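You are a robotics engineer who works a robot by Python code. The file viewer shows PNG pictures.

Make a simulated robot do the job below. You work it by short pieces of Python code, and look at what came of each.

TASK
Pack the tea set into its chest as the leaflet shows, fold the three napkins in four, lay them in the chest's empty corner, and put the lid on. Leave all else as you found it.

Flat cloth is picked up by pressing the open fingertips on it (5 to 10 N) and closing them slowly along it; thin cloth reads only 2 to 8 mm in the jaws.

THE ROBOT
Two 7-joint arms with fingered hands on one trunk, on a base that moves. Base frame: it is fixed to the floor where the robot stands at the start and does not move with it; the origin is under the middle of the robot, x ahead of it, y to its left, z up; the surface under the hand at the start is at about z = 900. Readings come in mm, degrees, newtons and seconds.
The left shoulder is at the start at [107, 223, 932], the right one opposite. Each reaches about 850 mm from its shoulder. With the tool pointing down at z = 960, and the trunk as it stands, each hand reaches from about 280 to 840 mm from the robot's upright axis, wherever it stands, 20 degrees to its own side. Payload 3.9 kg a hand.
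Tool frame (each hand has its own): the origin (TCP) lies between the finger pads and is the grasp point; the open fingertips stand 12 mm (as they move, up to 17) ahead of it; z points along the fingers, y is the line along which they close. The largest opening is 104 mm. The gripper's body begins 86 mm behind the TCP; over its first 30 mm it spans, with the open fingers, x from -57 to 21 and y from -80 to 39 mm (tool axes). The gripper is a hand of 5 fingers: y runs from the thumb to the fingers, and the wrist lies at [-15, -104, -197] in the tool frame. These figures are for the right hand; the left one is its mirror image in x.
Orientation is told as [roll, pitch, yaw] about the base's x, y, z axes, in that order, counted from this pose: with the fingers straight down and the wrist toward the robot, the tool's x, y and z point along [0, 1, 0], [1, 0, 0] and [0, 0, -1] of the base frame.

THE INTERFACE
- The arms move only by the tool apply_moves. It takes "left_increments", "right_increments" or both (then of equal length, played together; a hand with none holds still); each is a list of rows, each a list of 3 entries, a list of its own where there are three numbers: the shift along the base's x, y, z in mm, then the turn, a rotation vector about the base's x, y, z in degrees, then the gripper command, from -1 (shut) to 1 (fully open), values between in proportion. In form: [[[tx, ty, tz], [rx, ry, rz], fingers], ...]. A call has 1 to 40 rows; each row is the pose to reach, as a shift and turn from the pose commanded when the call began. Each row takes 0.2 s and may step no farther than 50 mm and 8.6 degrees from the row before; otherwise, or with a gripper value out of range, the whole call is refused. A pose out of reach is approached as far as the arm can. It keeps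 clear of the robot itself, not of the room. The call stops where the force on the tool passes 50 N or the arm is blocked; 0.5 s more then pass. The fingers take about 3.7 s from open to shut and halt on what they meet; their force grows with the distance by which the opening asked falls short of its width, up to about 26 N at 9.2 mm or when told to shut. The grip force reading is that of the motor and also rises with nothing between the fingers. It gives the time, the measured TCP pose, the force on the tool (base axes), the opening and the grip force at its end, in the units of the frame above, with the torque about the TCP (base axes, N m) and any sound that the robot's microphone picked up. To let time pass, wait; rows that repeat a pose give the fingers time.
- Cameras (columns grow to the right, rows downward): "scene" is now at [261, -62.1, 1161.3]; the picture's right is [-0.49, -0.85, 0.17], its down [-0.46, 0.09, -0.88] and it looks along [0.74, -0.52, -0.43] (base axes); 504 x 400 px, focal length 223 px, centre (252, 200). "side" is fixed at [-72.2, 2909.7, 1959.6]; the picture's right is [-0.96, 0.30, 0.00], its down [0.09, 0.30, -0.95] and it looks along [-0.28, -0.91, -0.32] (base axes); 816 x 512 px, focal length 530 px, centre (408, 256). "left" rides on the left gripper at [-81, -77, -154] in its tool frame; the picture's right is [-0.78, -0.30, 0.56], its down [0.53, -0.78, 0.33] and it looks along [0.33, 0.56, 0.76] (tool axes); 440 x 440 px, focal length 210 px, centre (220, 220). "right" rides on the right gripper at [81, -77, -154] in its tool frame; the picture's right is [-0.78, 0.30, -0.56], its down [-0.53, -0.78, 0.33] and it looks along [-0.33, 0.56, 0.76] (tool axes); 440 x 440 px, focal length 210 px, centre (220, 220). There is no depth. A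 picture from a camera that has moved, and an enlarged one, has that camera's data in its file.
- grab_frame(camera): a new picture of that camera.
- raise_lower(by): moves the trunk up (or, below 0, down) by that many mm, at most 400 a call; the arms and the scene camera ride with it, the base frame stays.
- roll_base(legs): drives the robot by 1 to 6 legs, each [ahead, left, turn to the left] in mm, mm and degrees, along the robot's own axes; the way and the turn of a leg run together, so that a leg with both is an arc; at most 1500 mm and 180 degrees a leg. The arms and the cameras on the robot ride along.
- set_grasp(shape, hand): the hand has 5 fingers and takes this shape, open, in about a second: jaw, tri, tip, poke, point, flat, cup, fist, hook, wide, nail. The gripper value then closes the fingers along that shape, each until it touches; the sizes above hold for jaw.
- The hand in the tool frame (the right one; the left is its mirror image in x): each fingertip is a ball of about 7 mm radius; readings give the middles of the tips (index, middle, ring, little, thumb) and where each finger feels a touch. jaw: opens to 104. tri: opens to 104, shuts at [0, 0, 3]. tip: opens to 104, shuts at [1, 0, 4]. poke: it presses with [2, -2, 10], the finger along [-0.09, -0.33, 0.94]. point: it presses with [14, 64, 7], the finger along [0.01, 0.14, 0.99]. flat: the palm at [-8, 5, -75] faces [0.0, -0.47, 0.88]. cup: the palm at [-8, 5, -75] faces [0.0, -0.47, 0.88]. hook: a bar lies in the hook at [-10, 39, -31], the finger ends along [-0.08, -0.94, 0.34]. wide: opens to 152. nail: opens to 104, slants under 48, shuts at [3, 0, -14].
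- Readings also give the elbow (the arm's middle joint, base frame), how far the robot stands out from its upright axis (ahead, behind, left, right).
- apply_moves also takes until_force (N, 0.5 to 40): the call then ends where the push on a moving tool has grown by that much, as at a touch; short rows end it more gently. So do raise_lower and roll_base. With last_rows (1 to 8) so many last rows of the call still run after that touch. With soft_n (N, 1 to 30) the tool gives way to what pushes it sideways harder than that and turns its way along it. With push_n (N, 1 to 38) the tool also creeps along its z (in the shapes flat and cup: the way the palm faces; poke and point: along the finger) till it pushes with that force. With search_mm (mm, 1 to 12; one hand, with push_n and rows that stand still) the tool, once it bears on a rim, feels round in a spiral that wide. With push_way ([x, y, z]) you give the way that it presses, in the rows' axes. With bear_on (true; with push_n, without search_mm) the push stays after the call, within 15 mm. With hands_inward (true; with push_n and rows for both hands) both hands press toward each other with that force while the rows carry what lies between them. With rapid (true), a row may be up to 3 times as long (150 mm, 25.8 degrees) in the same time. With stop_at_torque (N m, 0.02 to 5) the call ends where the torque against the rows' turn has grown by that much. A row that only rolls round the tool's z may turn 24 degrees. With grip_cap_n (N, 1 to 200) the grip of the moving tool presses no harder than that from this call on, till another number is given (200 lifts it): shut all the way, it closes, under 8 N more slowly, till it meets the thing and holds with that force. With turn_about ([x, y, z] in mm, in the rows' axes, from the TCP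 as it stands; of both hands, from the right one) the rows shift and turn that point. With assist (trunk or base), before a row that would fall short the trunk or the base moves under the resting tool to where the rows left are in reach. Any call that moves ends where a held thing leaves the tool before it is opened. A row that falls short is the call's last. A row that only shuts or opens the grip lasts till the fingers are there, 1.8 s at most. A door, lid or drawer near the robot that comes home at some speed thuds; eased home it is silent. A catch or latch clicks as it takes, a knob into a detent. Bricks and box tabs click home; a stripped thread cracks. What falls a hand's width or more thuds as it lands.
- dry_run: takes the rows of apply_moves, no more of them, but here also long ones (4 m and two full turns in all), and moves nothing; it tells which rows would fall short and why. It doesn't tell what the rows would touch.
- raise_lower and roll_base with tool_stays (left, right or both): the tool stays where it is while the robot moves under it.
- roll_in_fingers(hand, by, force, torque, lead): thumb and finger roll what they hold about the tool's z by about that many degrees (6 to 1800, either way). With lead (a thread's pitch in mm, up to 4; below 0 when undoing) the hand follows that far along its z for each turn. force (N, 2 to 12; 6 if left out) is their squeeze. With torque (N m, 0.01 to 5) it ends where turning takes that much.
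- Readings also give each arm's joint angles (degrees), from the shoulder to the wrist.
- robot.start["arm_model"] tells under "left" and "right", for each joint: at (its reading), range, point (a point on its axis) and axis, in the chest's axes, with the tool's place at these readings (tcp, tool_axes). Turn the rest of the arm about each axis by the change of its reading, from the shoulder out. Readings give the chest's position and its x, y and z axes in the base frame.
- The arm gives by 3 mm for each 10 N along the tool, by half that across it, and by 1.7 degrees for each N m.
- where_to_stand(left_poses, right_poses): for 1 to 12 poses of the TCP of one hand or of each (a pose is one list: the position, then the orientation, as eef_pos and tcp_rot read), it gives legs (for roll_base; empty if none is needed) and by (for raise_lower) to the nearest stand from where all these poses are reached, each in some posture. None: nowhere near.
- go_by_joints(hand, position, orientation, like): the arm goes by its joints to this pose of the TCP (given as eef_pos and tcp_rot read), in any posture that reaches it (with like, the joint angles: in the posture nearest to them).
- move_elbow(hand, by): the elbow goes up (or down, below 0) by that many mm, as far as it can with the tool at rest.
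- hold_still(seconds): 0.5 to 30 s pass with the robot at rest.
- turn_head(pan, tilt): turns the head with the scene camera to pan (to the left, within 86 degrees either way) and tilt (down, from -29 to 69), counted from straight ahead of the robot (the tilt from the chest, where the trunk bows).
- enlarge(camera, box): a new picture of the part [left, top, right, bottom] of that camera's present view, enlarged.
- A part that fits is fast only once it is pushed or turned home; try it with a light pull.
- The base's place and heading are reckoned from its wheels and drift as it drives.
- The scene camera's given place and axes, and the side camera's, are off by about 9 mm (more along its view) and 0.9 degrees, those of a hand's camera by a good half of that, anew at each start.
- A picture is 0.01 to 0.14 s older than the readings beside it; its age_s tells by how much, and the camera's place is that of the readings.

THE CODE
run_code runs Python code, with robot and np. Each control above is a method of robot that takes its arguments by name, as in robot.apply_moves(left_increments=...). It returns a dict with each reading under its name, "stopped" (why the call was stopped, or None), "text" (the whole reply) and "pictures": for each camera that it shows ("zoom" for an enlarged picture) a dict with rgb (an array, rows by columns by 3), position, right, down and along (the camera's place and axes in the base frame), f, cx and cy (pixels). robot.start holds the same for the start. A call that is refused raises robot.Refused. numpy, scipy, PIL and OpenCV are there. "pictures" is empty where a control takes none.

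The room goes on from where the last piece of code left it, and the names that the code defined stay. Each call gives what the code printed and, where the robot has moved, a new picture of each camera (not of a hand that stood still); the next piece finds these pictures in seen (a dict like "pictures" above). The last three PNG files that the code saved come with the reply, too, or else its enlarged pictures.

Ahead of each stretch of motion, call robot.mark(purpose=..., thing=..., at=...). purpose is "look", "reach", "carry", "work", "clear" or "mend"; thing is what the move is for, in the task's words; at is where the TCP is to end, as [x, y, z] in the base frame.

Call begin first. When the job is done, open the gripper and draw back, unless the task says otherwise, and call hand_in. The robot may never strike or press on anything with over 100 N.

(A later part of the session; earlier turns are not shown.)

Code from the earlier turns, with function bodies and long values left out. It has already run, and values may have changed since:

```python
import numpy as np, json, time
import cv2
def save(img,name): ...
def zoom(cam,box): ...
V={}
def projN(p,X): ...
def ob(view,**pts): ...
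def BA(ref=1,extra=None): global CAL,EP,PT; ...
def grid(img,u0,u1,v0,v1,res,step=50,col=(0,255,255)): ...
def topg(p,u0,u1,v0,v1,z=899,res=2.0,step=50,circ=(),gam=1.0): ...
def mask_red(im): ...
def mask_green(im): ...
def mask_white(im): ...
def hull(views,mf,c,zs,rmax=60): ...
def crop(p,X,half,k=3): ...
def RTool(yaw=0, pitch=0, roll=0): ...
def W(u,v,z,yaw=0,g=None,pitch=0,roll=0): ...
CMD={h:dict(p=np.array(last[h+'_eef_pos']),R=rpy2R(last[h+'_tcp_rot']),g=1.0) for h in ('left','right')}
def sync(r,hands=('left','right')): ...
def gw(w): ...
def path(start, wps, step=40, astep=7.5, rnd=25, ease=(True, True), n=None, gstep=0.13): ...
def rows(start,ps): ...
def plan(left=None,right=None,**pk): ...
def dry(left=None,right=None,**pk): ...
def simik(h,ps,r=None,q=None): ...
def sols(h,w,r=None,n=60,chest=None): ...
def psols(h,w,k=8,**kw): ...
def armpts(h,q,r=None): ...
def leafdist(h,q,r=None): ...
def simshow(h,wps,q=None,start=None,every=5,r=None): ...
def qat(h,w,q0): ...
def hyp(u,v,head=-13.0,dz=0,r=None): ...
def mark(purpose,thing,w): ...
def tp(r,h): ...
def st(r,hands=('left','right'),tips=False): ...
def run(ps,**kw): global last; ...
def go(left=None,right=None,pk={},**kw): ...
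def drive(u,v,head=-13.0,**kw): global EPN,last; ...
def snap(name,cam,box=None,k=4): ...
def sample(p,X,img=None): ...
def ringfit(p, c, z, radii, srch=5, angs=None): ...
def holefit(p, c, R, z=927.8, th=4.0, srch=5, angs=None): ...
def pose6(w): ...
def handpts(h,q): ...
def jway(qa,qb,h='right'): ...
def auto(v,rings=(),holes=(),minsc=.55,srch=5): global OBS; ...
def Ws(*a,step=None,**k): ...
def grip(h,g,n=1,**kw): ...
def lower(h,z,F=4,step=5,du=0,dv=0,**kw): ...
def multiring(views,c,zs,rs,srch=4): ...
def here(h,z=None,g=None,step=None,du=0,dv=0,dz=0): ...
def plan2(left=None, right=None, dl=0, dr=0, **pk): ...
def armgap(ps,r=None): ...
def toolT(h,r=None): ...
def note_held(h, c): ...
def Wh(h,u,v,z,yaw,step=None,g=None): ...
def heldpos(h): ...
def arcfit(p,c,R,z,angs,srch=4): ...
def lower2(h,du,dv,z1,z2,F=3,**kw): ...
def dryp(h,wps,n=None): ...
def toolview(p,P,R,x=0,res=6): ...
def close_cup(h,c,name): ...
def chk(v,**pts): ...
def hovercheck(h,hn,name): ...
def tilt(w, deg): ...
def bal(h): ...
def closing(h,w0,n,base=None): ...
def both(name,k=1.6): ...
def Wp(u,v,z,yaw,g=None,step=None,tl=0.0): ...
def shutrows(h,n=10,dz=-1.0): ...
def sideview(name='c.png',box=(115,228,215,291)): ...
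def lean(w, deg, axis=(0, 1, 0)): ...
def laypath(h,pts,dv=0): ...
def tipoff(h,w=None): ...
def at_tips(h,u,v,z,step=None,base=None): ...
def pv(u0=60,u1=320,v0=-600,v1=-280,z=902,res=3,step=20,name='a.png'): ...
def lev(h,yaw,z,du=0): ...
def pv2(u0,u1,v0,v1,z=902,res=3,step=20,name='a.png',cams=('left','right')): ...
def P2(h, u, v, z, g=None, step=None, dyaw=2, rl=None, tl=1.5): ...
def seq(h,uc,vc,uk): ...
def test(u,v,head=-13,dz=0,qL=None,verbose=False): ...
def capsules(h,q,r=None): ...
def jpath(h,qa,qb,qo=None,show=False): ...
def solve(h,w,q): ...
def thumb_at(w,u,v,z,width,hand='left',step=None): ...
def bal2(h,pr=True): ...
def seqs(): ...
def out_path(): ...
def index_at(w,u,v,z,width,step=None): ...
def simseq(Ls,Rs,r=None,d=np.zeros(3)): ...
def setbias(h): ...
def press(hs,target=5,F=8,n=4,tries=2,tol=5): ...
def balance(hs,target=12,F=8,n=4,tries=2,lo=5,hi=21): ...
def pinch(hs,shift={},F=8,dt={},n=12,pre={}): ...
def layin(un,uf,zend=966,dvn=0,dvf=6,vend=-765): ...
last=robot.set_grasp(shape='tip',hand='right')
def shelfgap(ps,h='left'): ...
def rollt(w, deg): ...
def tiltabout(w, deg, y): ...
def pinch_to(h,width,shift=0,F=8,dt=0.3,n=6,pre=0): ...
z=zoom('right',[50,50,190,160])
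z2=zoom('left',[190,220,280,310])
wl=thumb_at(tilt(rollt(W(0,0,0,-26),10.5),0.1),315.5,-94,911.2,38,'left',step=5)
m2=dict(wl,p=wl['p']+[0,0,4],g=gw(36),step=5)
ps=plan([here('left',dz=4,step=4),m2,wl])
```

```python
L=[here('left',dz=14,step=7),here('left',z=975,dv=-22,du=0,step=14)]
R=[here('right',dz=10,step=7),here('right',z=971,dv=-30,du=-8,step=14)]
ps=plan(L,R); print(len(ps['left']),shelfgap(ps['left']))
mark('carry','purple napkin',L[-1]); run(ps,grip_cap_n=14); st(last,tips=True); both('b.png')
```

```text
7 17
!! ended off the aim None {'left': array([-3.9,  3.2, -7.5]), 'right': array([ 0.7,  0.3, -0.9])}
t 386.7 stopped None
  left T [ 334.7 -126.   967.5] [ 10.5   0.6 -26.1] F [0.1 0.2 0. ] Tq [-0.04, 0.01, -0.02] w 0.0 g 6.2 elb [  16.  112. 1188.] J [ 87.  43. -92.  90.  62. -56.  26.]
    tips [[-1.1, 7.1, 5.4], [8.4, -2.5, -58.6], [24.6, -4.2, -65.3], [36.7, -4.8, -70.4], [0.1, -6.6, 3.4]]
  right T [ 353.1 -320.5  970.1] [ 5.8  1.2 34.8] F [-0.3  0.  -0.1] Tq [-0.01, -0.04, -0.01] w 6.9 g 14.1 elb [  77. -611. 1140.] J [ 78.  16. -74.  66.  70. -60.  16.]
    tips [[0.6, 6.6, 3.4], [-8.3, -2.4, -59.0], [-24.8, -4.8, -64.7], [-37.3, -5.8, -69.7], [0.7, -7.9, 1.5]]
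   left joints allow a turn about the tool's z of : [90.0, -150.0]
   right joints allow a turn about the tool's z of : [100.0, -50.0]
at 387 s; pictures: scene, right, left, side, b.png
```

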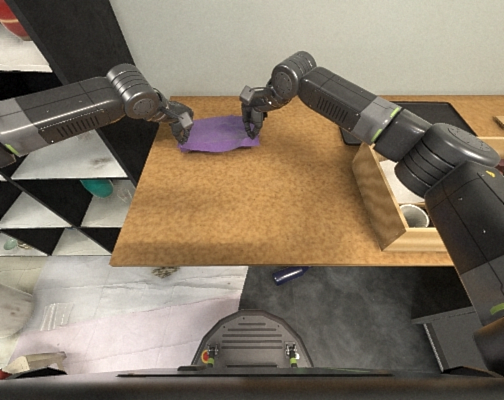

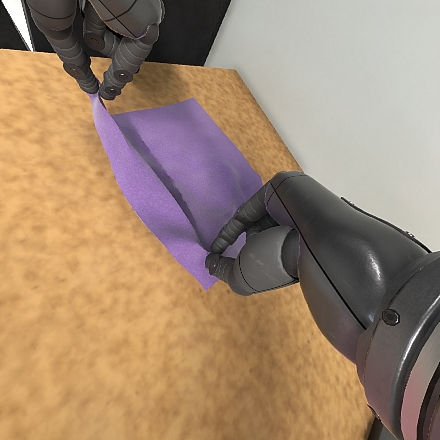

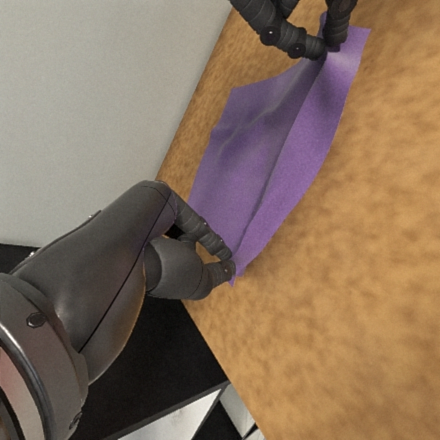

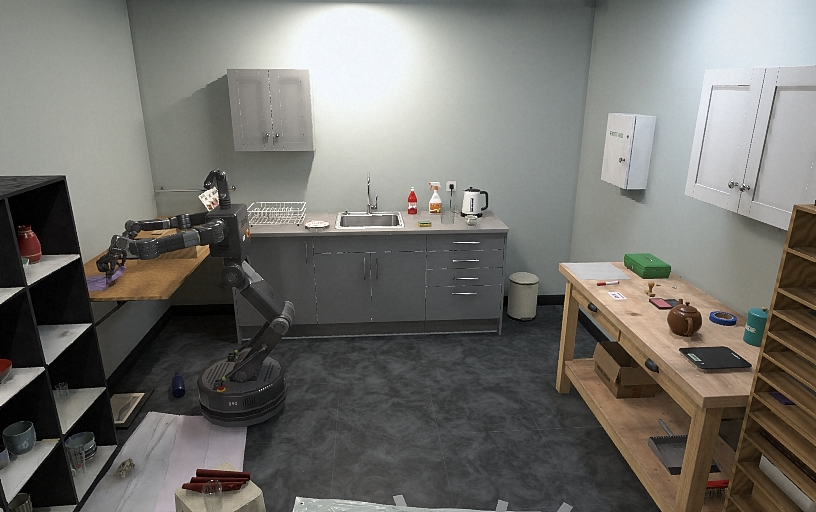

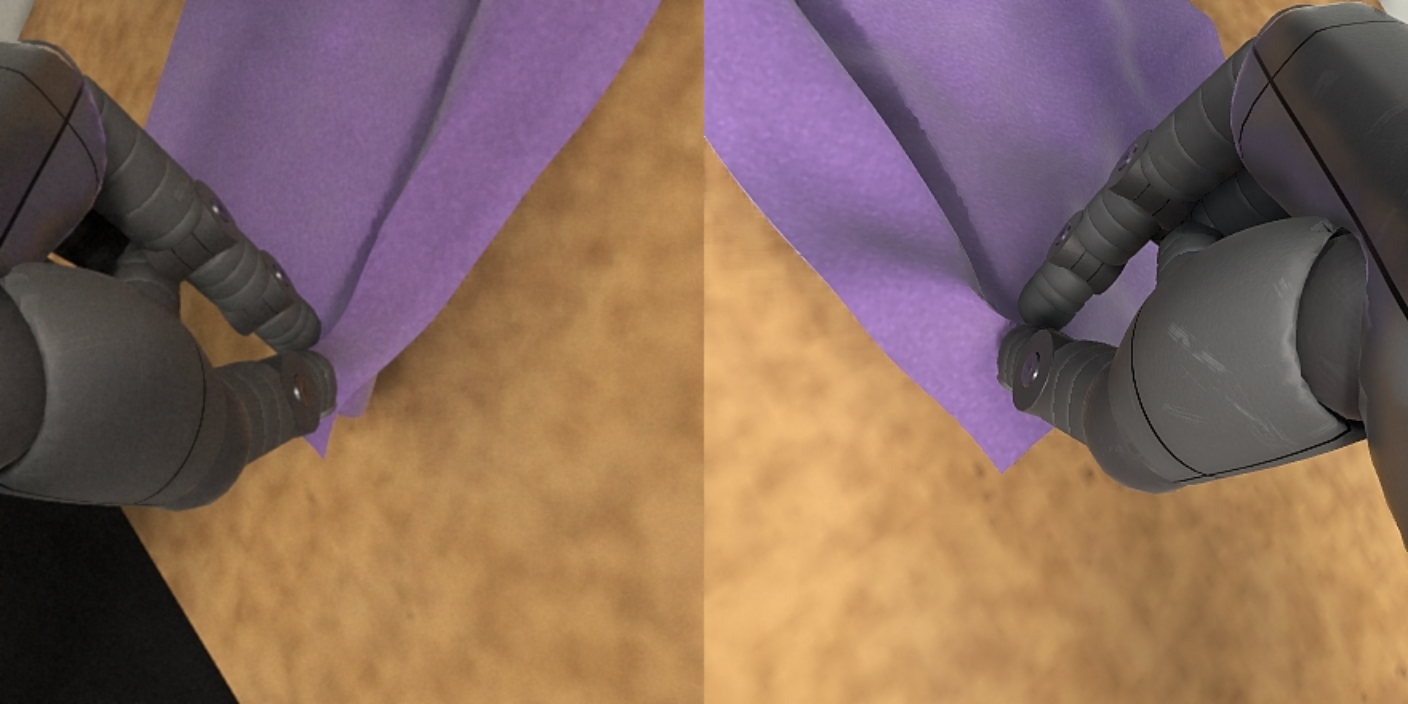

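```python
L=[dict(rollt(W(338,-165,1055,-26),6),step=24),dict(rollt(W(340,-205,1150,-24),2),step=24)]
R=[dict(rollt(W(348,-366,1055,32),3),step=24),dict(rollt(W(342,-411,1150,28),-1),step=24)]
ps=plan(L,R); print(len(ps['left']),shelfgap(ps['left'])); armgap(ps)
mark('carry','purple napkin',L[-1]); run(ps,grip_cap_n=14); st(last,tips=True)
z=zoom('scene',[150,0,350,160]); z2=zoom('side',(80,200,200,310)); save(np.hstack([cv2.resize(z['rgb'],(900,720)),cv2.resize(z2['rgb'],(785,720))]),'a.png')
```

```text
10 40
arm gap 77 {'left': 'err 0.2 leaf 1017', 'right': 'err 0.5 leaf 602'}
t 389.4 stopped None
  left T [ 340.1 -205.2 1150.3] [  2.1   0.1 -24. ] F [-0.1 -0.3  0. ] Tq [-0.05, 0.01, -0.02] w 0.0 g 6.0 elb [  46.   59. 1267.] J [103.  32. -83.  79.  80. -72.  25.]
    tips [[-1.1, 7.1, 5.4], [8.4, -2.5, -58.6], [24.6, -4.2, -65.3], [36.7, -4.8, -70.4], [0.1, -6.6, 3.4]]
  right T [ 341.2 -411.  1150.2] [-1.   0.3 28.2] F [ 0.1  1.2 -0.5] Tq [-0.04, 0.0, -0.04] w 6.9 g 14.2 elb [  65. -667. 1233.] J [ 95.  26. -69.  76.  74. -79.  20.]
    tips [[0.6, 6.6, 3.4], [-8.3, -2.4, -59.0], [-24.8, -4.8, -64.7], [-37.3, -5.8, -69.7], [0.7, -7.9, 1.5]]
   left joints allow a turn about the tool's z of : [70.0, -120.0]
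   right joints allow a turn about the tool's z of : [110.0, -70.0]
at 389 s; pictures: scene, right, left, side, a.png
```

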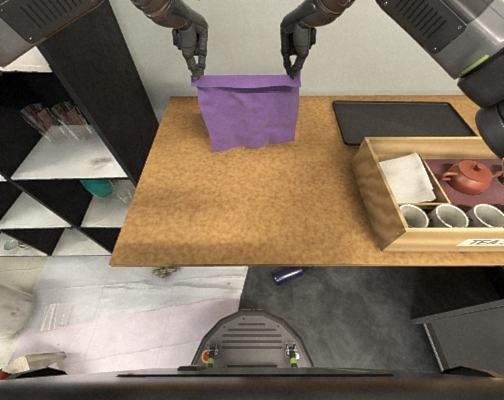

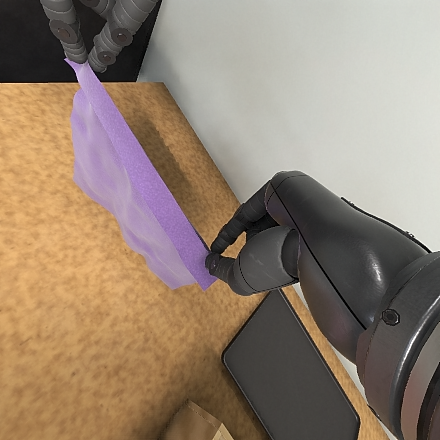

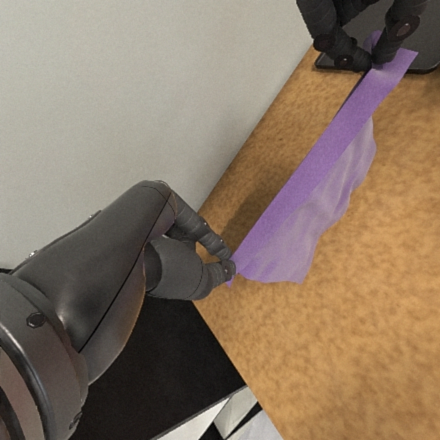

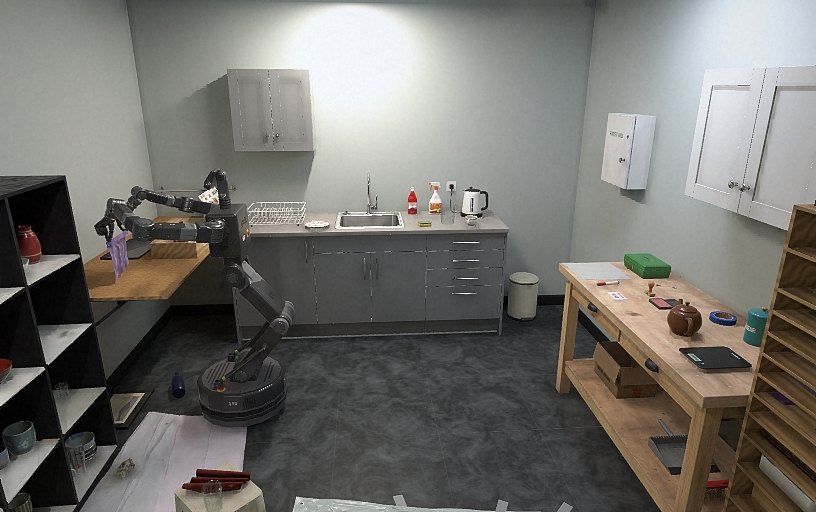

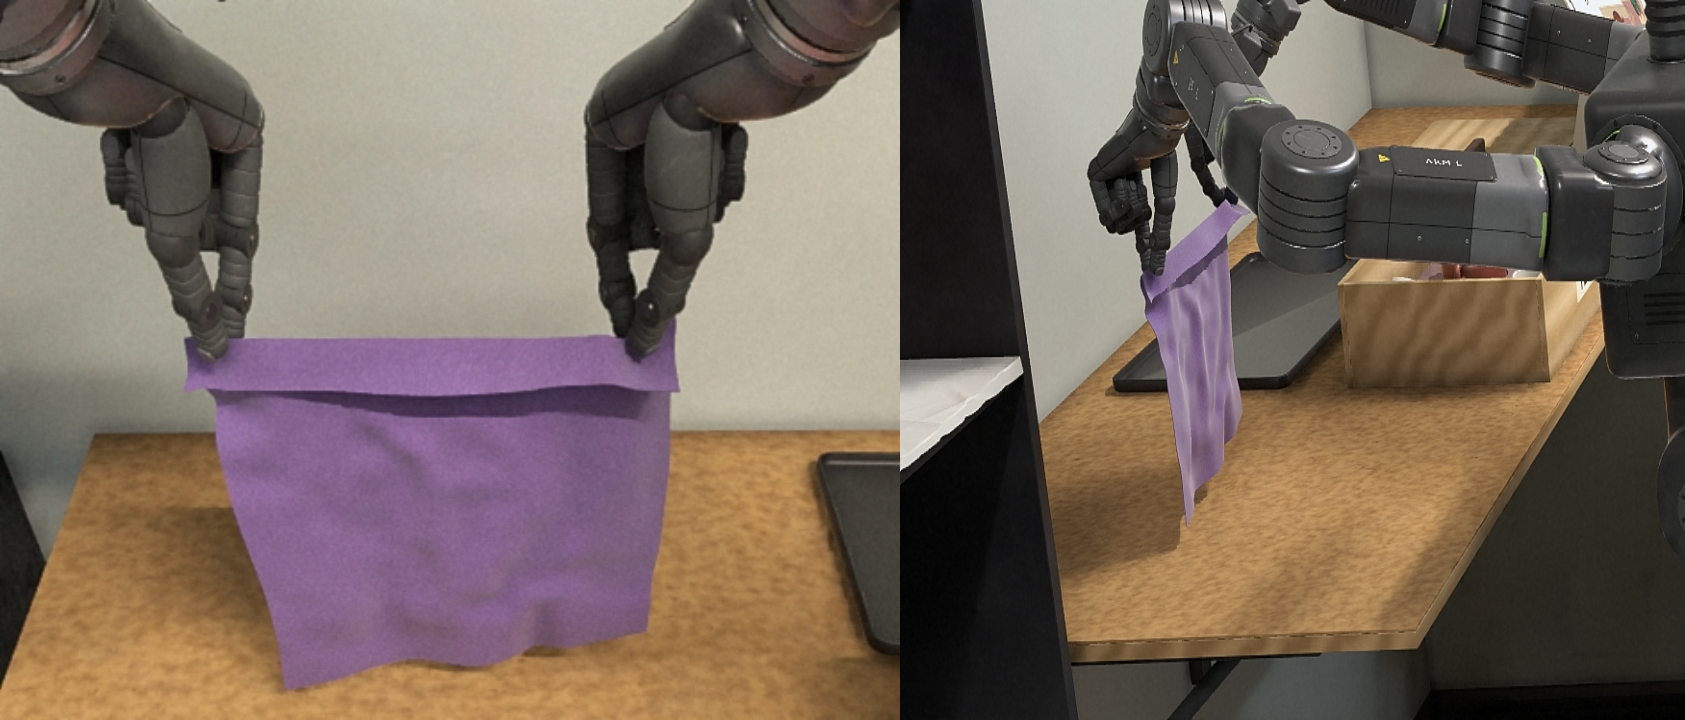

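```python
pts=[(338,1128,0,20),(300,1085,2,24),(235,1015,6,24),(160,962,12,22),(108,942,16,14),(101,930,16,8),(103,917.5,14,6)]
L=[dict(lean(W(u,-208,z,-22),a),step=s) for u,z,a,s in pts]
R=[dict(lean(W(u+1,-411,z,24),a),step=s) for u,z,a,s in pts]
ps=plan(L,R); print(len(ps['left']),shelfgap(ps['left'])); armgap(ps)
for h in ps: print(h,np.round(simik(h,ps[h])[-1][0]))
```

```text
21 83
arm gap 70 {'left': 'err 0.5 leaf 1005', 'right': 'err 0.5 leaf 519'}
left [ 82.  49. -95. 128.  58. -68.  64.]
right [ 69.  45. -81. 126.  56. -76.  59.]
at 389 s; pictures: none, as the robot has not moved
```

```python
mark('work','purple napkin',L[-1]); run(ps,grip_cap_n=14); st(last,tips=True)
snap('p2s','scene',[100,100,400,300],4); save(topg(V['p2s'],20,400,-500,-120,z=901,res=2.2),'a.png'); both('b.png')
z2=zoom('side',(95,260,175,310)); save(z2['rgb'],'c.png')
```

```text
t 394.7 stopped None
  left T [ 103.1 -208.4  917.3] [ -5.4  13.  -22.3] F [-0.3  0.1  0.3] Tq [-0.03, -0.02, 0.02] w 0.0 g 6.5 elb [ -12.  139. 1168.] J [ 82.  49. -96. 127.  59. -67.  64.]
    tips [[-1.1, 7.1, 5.4], [8.4, -2.5, -58.6], [24.6, -4.2, -65.3], [36.7, -4.8, -70.4], [0.1, -6.6, 3.4]]
  right T [ 103.4 -411.1  918.2] [ 6.  12.8 24.6] F [-0.4 -0.3  0.2] Tq [0.02, -0.06, 0.0] w 6.9 g 14.5 elb [  -6. -757. 1119.] J [ 70.  44. -82. 125.  57. -76.  59.]
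    tips [[2.5, 7.1, 2.4], [-8.3, -2.4, -59.0], [-24.8, -4.8, -64.7], [-37.3, -5.8, -69.7], [0.7, -7.9, 1.5]]
   left joints allow a turn about the tool's z of : [220.0, -140.0]
   right joints allow a turn about the tool's z of : [140.0, -220.0]
at 395 s; pictures: scene, right, left, side, a.png, b.png, c.png
```

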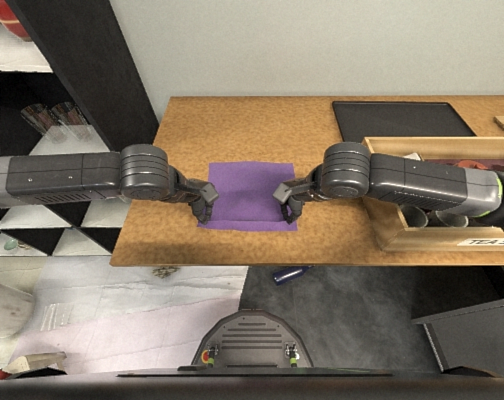

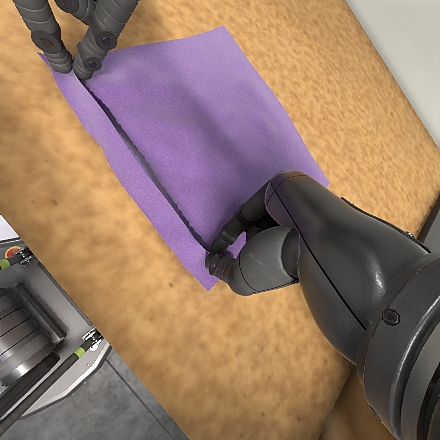

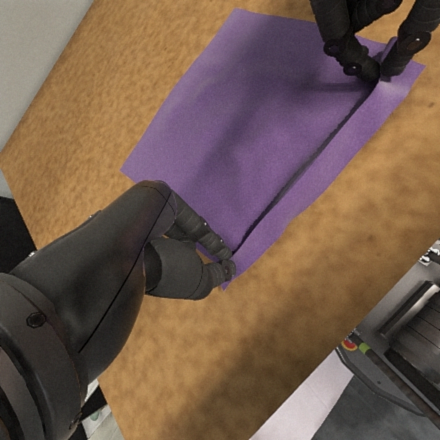

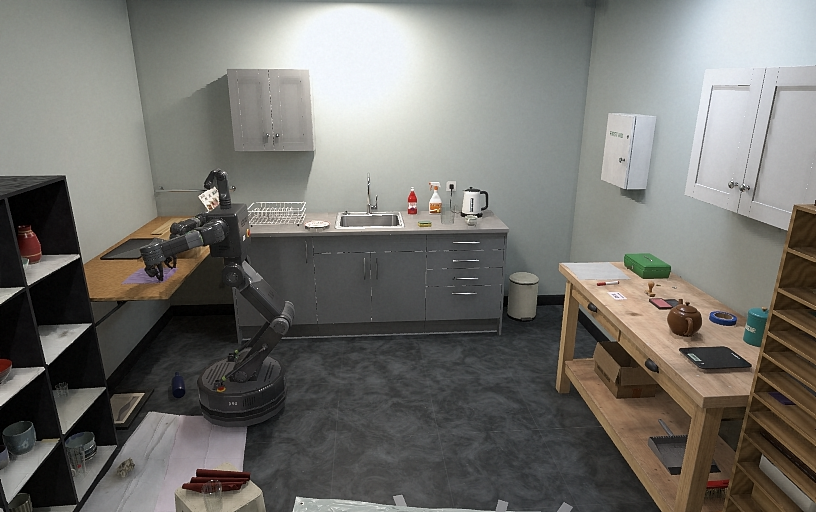

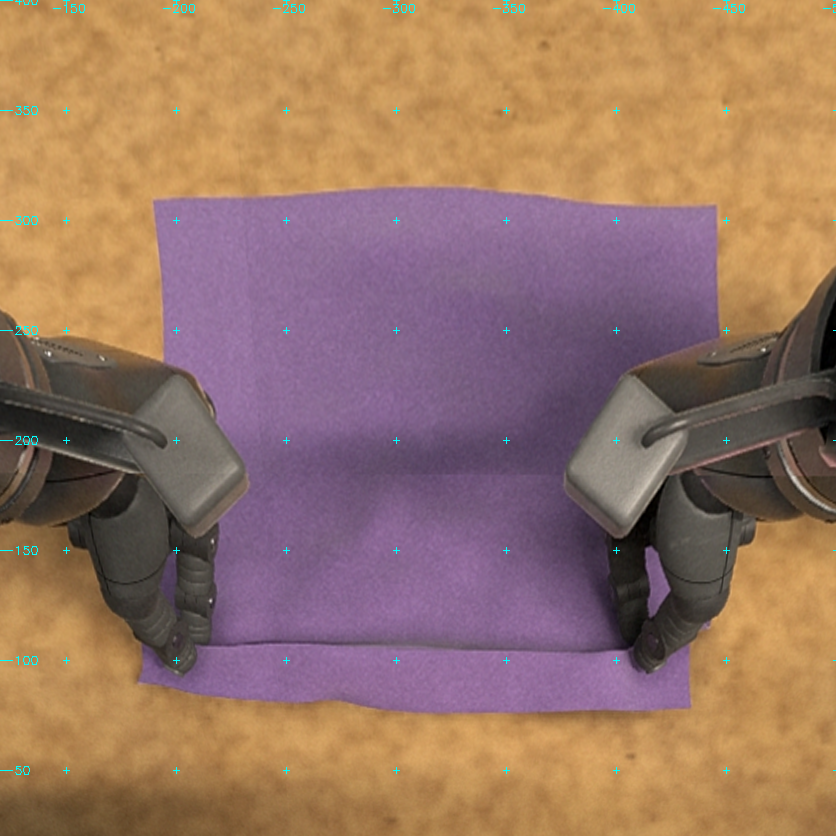

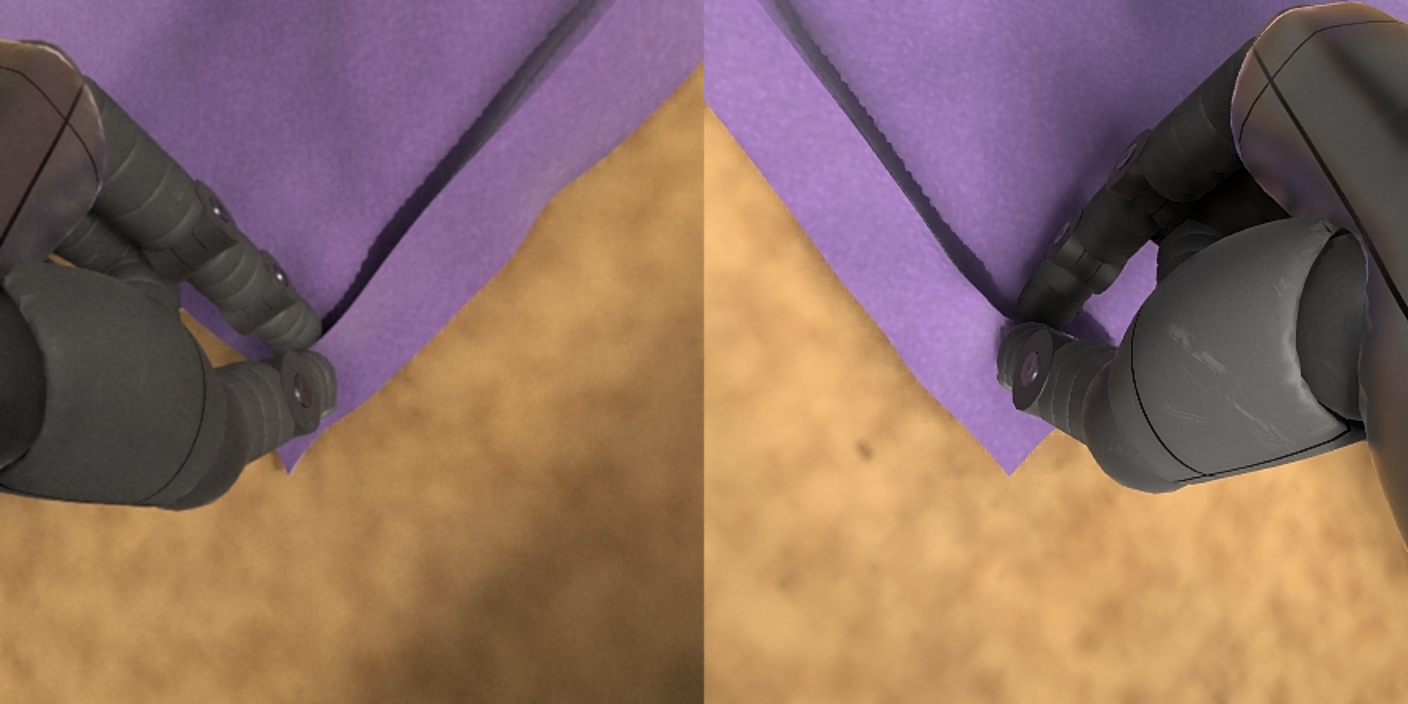

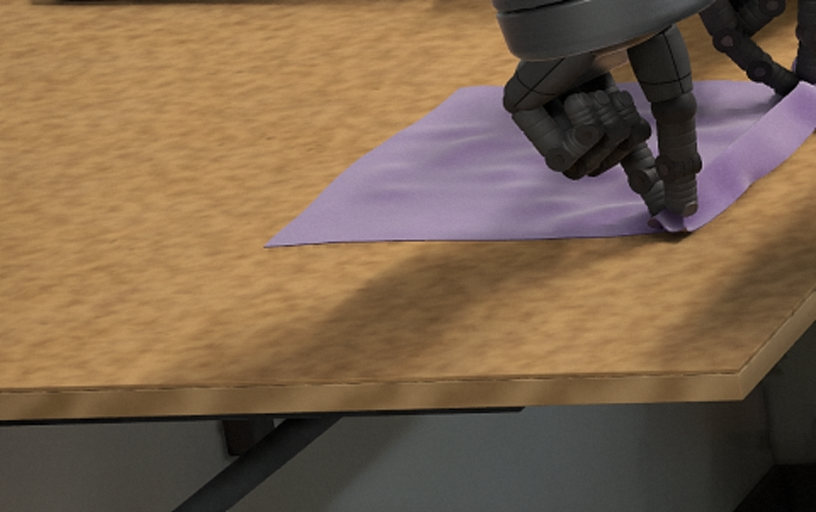

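```python
wl=tilt(W(102,-208,914.3,-16),-2.5); wr=tilt(W(102,-411,913.8,12),-2.5)
ps=plan([dict(wl,step=4)],[dict(wr,step=4)],astep=6)
mark('work','purple napkin',wl); run(ps,grip_cap_n=14); st(last)
ps={}
for h,wd in (('left',32),('right',26)):
    b=dict(CMD[h]); y=b['R'][:,1].copy(); y[2]=0; y/=np.linalg.norm(y); n=7
    ps[h]=[b]*2+[dict(b,p=b['p']-y*(wd/2)*(i+1)/n,g=gw(wd*(i+1)/n)) for i in range(n)]
run(ps,push_n=3); st(last,tips=True)
snap('p2s','scene',[100,100,400,300],4); save(topg(V['p2s'],20,400,-500,-120,z=901,res=2.2),'a.png'); both('b.png')
```

```text
t 396.1 stopped None
  left T [ 103.  -207.5  914.5] [  0.   -2.6 -15.7] F [0.4 1.2 3.6] Tq [-0.05, 0.01, -0.02] w 0.0 g 8.8 elb [ -19.  141. 1143.] J [ 76.  50. -98. 137.  30. -75.  81.]
  right T [ 101.5 -410.5  914.7] [ 0.  -2.2 12.3] F [-0.1  0.4 -0.3] Tq [-0.02, -0.02, -0.02] w 6.9 g 14.2 elb [  -8. -747. 1092.] J [ 64.  42. -86. 136.  28. -87.  79.]
   left joints allow a turn about the tool's z of : [250.0, -90.0]
   right joints allow a turn about the tool's z of : [80.0, -250.0]
t 398.5 stopped None
  left T [  87.1 -203.2  914.1] [  0.   -2.4 -15.8] F [-0.2  0.5  0.1] Tq [-0.05, 0.0, -0.02] w 33.8 g 0.1 elb [ -27.  147. 1141.] J [ 75.  51. -98. 140.  28. -76.  82.]
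    tips [[0.5, 23.0, 3.0], [8.4, -3.7, -47.4], [25.4, -7.2, -56.2], [36.1, -9.1, -62.6], [-0.2, -24.6, 3.3]]
  right T [  90.6 -413.8  913.5] [-0.  -2.3 12.2] F [2.1 0.8 5.3] Tq [0.0, 0.1, -0.03] w 29.1 g 0.0 elb [ -13. -751. 1090.] J [ 63.  43. -86. 138.  27. -88.  80.]
    tips [[-0.1, 18.8, 3.5], [-8.9, -3.1, -47.3], [-24.7, -6.8, -56.6], [-36.0, -8.7, -62.0], [-0.5, -24.8, 2.5]]
   left joints allow a turn about the tool's z of : [250.0, -80.0]
   right joints allow a turn about the tool's z of : [30.0, -260.0]
at 398 s; pictures: scene, right, left, side, a.png, b.png
```

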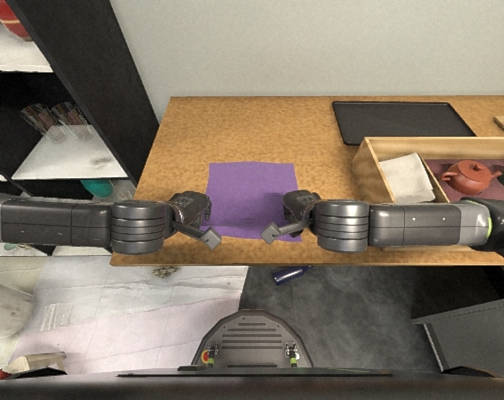

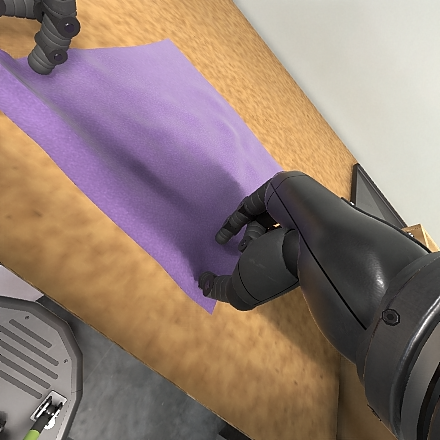

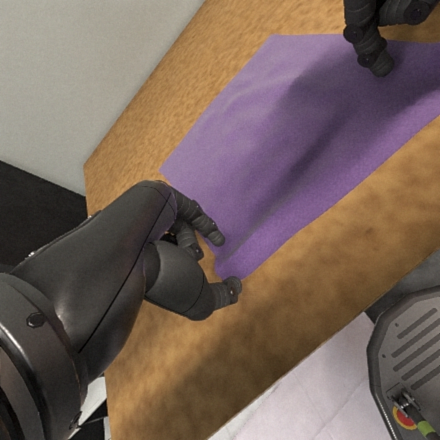

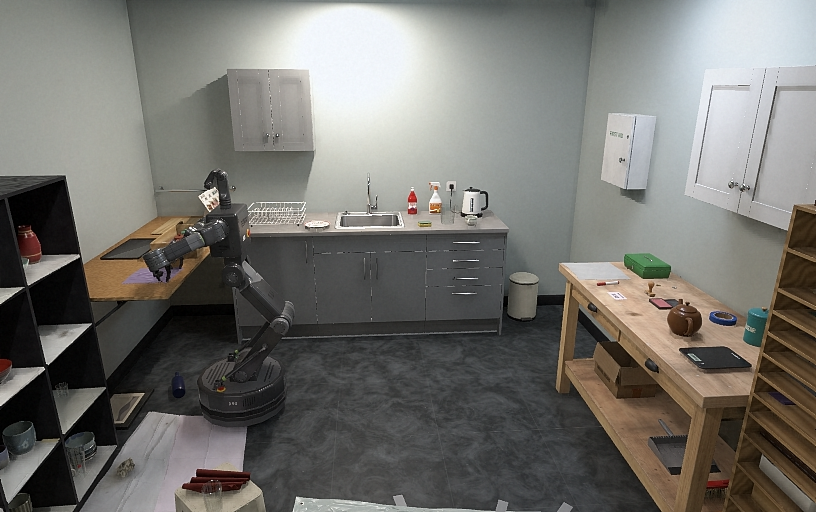

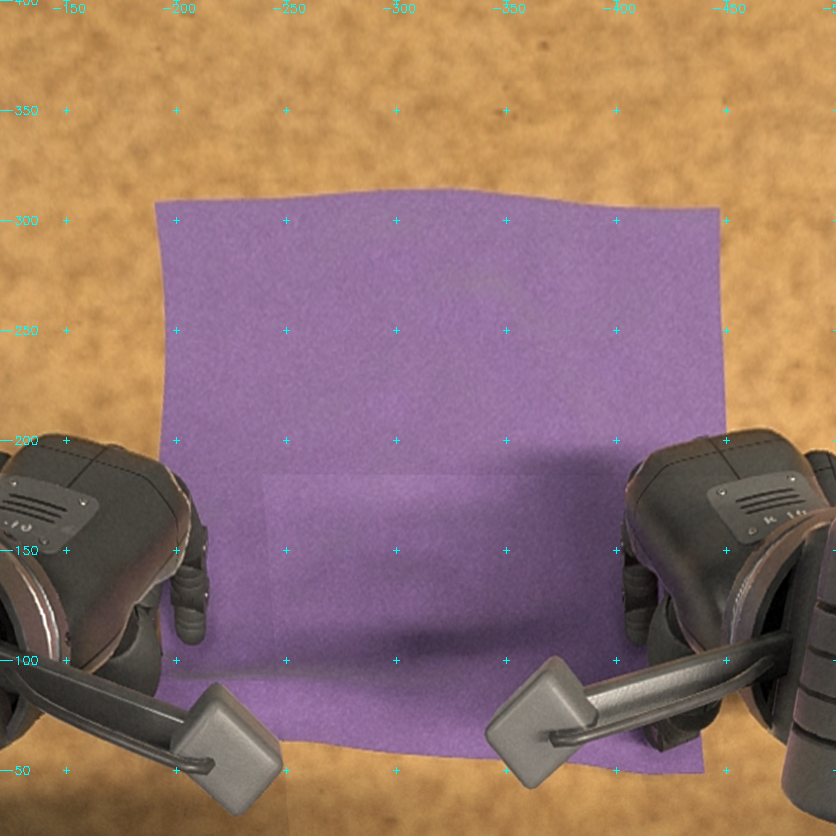

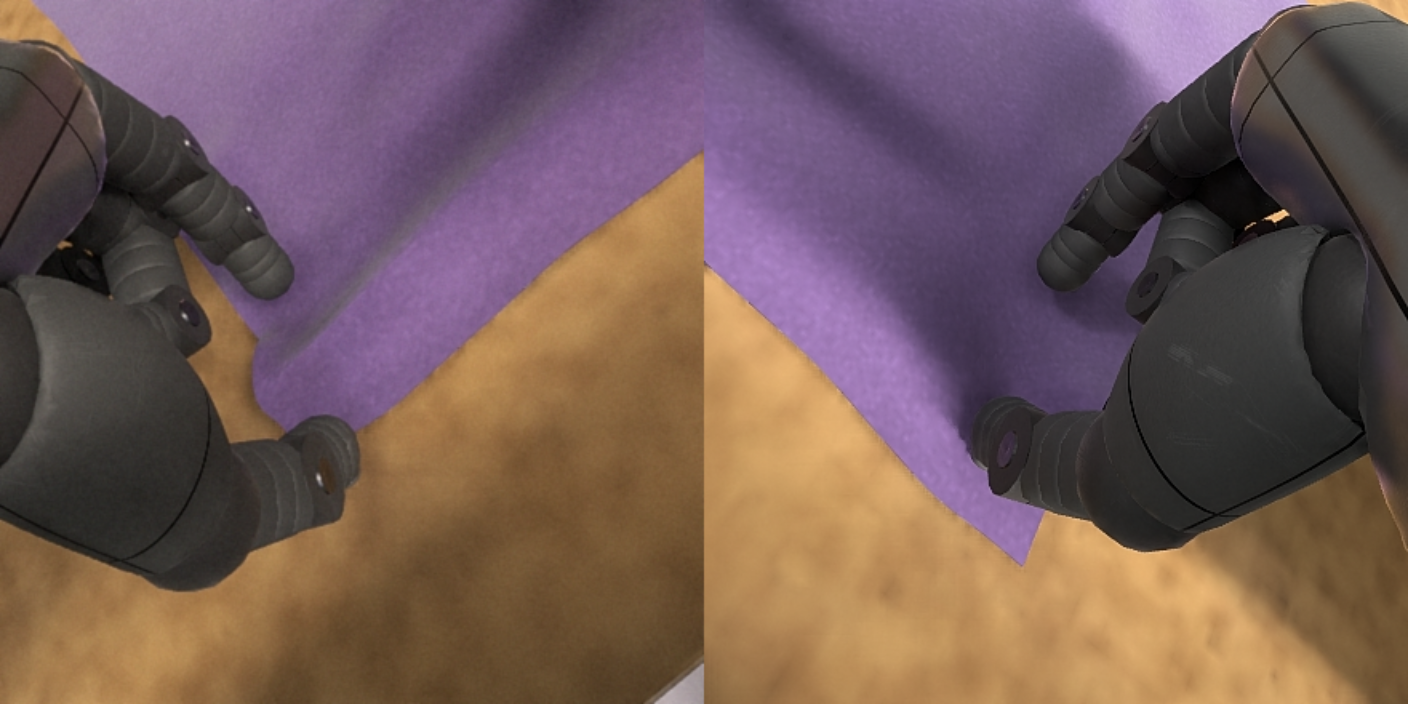

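```python
wl=tilt(W(180,-217,914.6,-3,g=gw(38)),0.3); wr=tilt(W(177.5,-425,914.6+1.5,3,g=gw(38)),0.3)
Ls=[wl,tilt(W(150,-225,1056,-3),0),tilt(W(118,-228,1056,-3),0),lean(W(276,-228,923,-3),25)]
Rs=[wr,tilt(W(150,-432,1056,3),0),tilt(W(118,-432,1056,3),0),lean(W(276,-432,923,3),25)]
simseq(Ls,Rs)
L=[here('left',dz=14,du=6,step=8),dict(wl,p=wl['p']+[0,0,15],step=18),dict(wl,step=6)]
R=[here('right',dz=16,du=6,step=8),dict(wr,p=wr['p']+[0,0,15],step=18),dict(wr,step=6)]
ps=plan(L,R); print(len(ps['left'])); armgap(ps)
```

```text
left 0[78, 40, -94, 121, 38, -80, 84] 0[93, 39, -82, 129, 60, -94, 84] 0[93, 39, -81, 134, 61, -97, 89] 0[82, 24, -86, 76, 73, -79, 51]
   right 0[67, 40, -81, 122, 35, -84, 77] 0[81, 41, -69, 130, 56, -99, 77] 0[81, 41, -69, 136, 58, -103, 81] 0[75, 26, -75, 77, 66, -85, 46]
11
arm gap 10 {'left': 'err 0.3 leaf 965', 'right': 'err 0.5 leaf 523'}
at 398 s; pictures: none, as the robot has not moved
```

```python
wl=tilt(W(180,-217,914.8,-5,g=gw(38)),0.1); wr=tilt(W(178,-425,916.3,5,g=gw(38)),0.3)
L=[here('left',dz=14,du=6,step=8),dict(wl,p=wl['p']+[0,0,15],step=18),dict(wl,step=6)]
R=[here('right',dz=16,du=6,step=8),dict(wr,p=wr['p']+[0,0,15],step=18),dict(wr,step=6)]
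ps=plan(L,R); armgap(ps)
mark('reach','purple napkin',wl); run(ps); st(last,tips=True)
for h in ('left','right'): setbias(h)
snap('p2s','scene',[100,100,400,300],4); save(topg(V['p2s'],20,400,-500,-120,z=901,res=2.2),'a.png')
pv2(30,330,-470,-170,z=901,res=2.4,step=50,name='b.png')
```

```text
arm gap 16 {'left': 'err 0.5 leaf 968', 'right': 'err 0.5 leaf 523'}
t 401.2 stopped None
  left T [ 180.2 -217.3  915. ] [ 0.   0.3 -5. ] F [-0.2  0.3  0.2] Tq [-0.04, 0.0, -0.01] w 39.4 g 0.1 elb [  15.  105. 1144.] J [ 78.  41. -94. 121.  39. -77.  82.]
    tips [[0.2, 26.4, 4.6], [8.4, -3.7, -47.4], [25.4, -7.2, -56.2], [36.1, -9.1, -62.6], [-0.3, -26.8, 2.9]]
  right T [ 176.7 -424.9  914.2] [0. 0. 5.] F [ 0.2  0.4 -0.1] Tq [-0.04, 0.03, -0.03] w 36.8 g 0.1 elb [   4. -738. 1101.] J [ 67.  40. -82. 122.  35. -84.  76.]
    tips [[0.4, 24.8, 3.9], [-8.9, -3.1, -47.3], [-24.7, -6.8, -56.6], [-36.0, -8.7, -62.0], [0.1, -26.4, 2.6]]
   left joints allow a turn about the tool's z of : [230.0, -100.0]
   right joints allow a turn about the tool's z of : [100.0, -230.0]
at 401 s; pictures: scene, right, left, side, a.png, b.png
```

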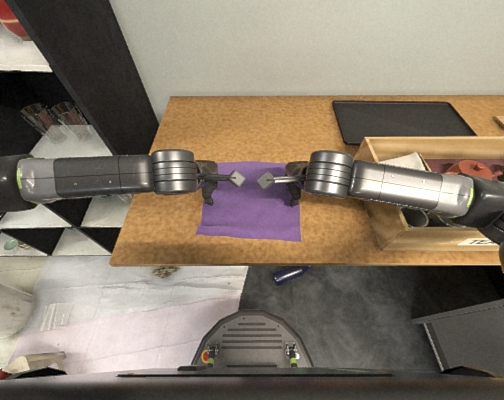

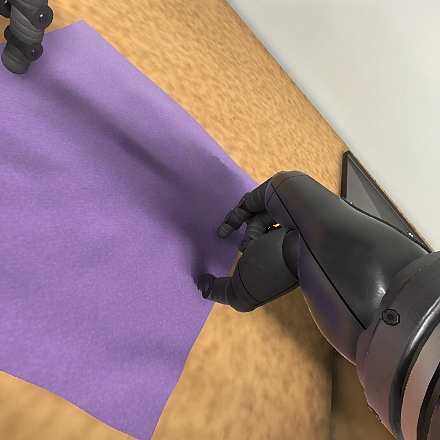

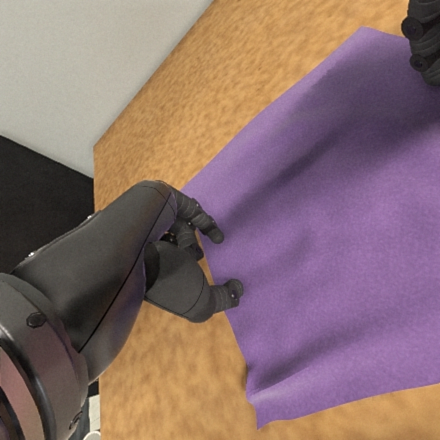

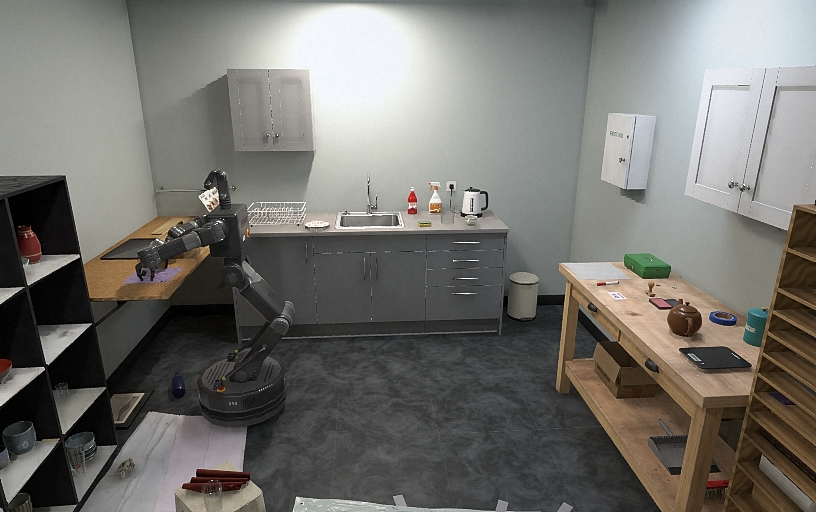

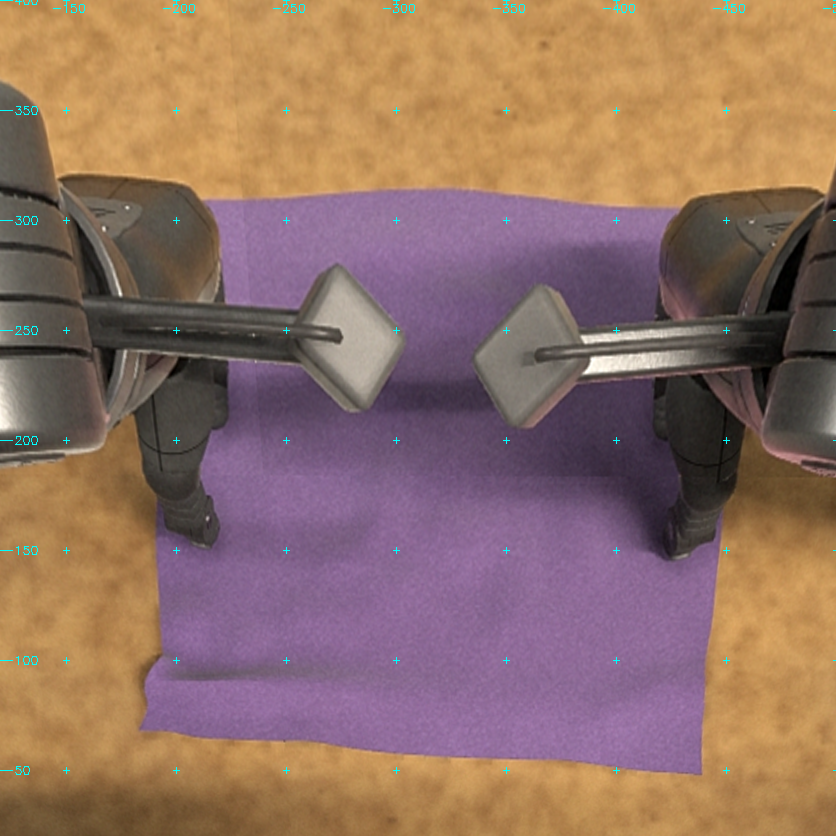

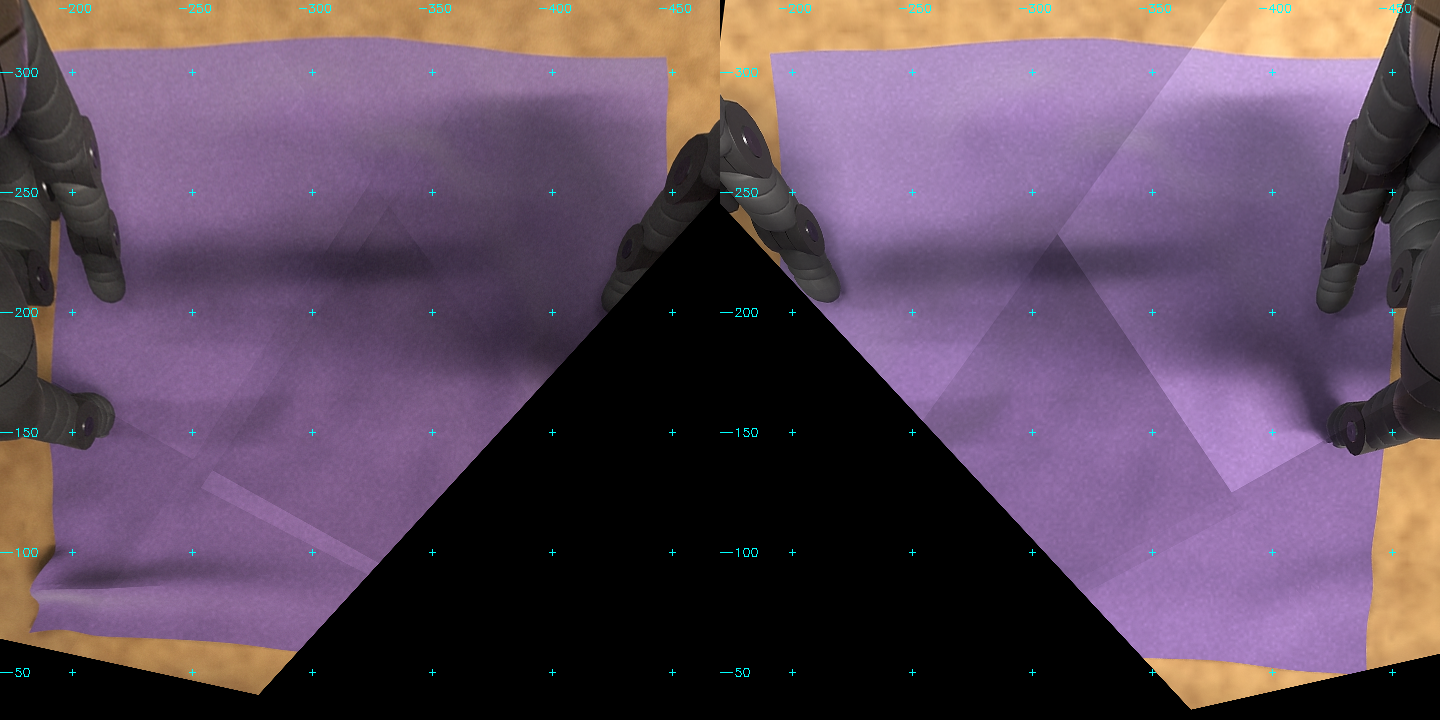

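```python
mark('work','purple napkin',CMD['left'])
run({h:[dict(CMD[h])]*4 for h in ('left','right')},push_n=9); st(last,tips=True)
for h in ('left','right'): bal2(h)
```

```text
!! ended off the aim None {'left': array([ 1. , -1.2, -3.1]), 'right': array([-0.8, -0. , -4.4])}
t 402.6 stopped None
  left T [ 181.  -218.2  911.7] [-0.1 -0.1 -5. ] F [-0.2  1.7 10.7] Tq [-0.01, -0.01, 0.02] w 36.1 g 1.7 elb [  15.  104. 1141.] J [ 77.  41. -94. 120.  38. -77.  82.]
    tips [[0.3, 23.4, 3.7], [8.8, -3.7, -49.8], [23.5, -7.2, -59.0], [35.7, -7.9, -65.4], [-0.6, -23.6, 2.7]]
  right T [ 177.2 -425.   911.9] [0.2 0.1 4.9] F [-1.4 -1.1 10.7] Tq [0.0, 0.05, -0.02] w 39.3 g 0.1 elb [   3. -738. 1100.] J [ 67.  40. -82. 121.  35. -83.  75.]
    tips [[0.4, 24.8, 3.9], [-8.9, -3.1, -47.3], [-24.7, -6.8, -56.6], [-36.0, -8.7, -62.0], [-0.2, -28.5, 2.7]]
   left_mean force : [0.02, 1.28, 7.65]
   left_touch : [[-3.5, 24.0, 11.8], None, None, None, [-3.3, -27.2, 11.6]]
   right_mean force : [-0.82, -0.44, 7.87]
   right_touch : [[3.2, 27.5, 11.5], None, None, None, [2.7, -30.6, 12.6]]
   left joints allow a turn about the tool's z of : [230.0, -100.0]
   right joints allow a turn about the tool's z of : [100.0, -230.0]
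left push 10.5 cop y 0 x 2 Fy -0.1
right push 10.8 cop y -1 x 5 Fy -1.7
at 403 s; pictures: scene, left, side
```

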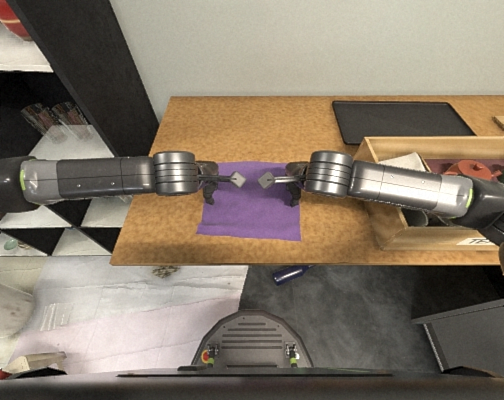

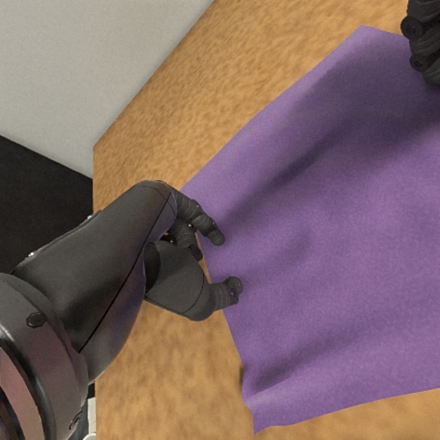

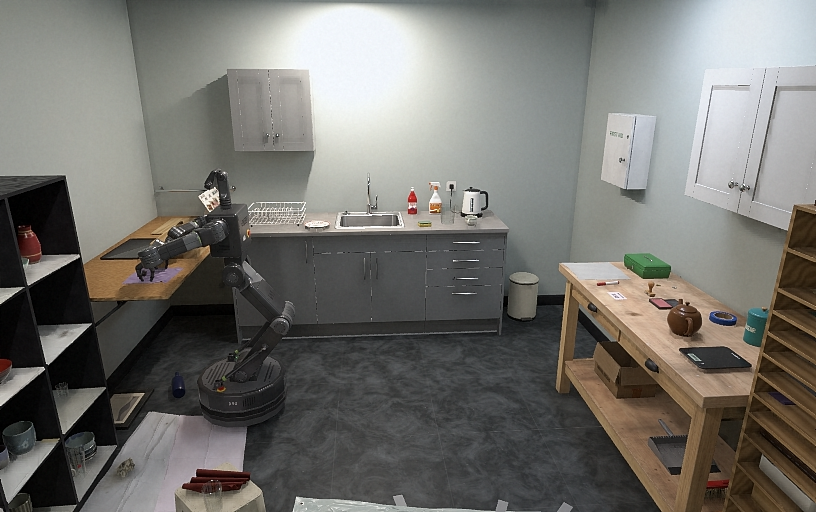

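```python
pinch(['left','right'],shift={'left':6,'right':6},dt={'left':0.7,'right':0.8},pre={'left':0.1,'right':0.2},F=10)
both('b.png'); snap('p2s','scene',[100,100,400,300],4); save(topg(V['p2s'],20,400,-500,-120,z=901,res=2.2),'a.png')
```

```text
t 405.9 stopped None
  left T [ 177.3 -217.9  910.7] [-0.3 -0.1 -5. ] F [ 3.9  0.4 12.1] Tq [-0.14, -0.14, -0.01] w 11.9 g 7.2 elb [  14.  106. 1140.] J [ 77.  41. -94. 121.  37. -77.  82.]
    tips [[-1.5, 8.8, 2.7], [8.5, -2.2, -59.3], [25.3, -4.1, -66.6], [37.7, -5.5, -70.3], [-1.3, -7.3, 0.3]]
  right T [ 171.9 -424.7  911.2] [0.3 0.8 4.8] F [ 1.2 -0.8 10.1] Tq [0.03, 0.12, 0.01] w 0.0 g 6.7 elb [   2. -738. 1099.] J [ 66.  40. -81. 122.  36. -84.  76.]
    tips [[2.8, -0.1, 3.4], [-9.7, -3.8, -58.0], [-23.5, -6.2, -64.0], [-36.6, -7.1, -68.8], [0.0, -14.3, 2.3]]
   left_touch : [[-3.8, 10.2, 10.4], None, None, None, None]
   right_touch : [None, None, None, None, [4.1, -17.3, 10.1]]
   left joints allow a turn about the tool's z of : [230.0, -100.0]
   right joints allow a turn about the tool's z of : [100.0, -230.0]
at 406 s; pictures: scene, right, left, side, b.png, a.png
```

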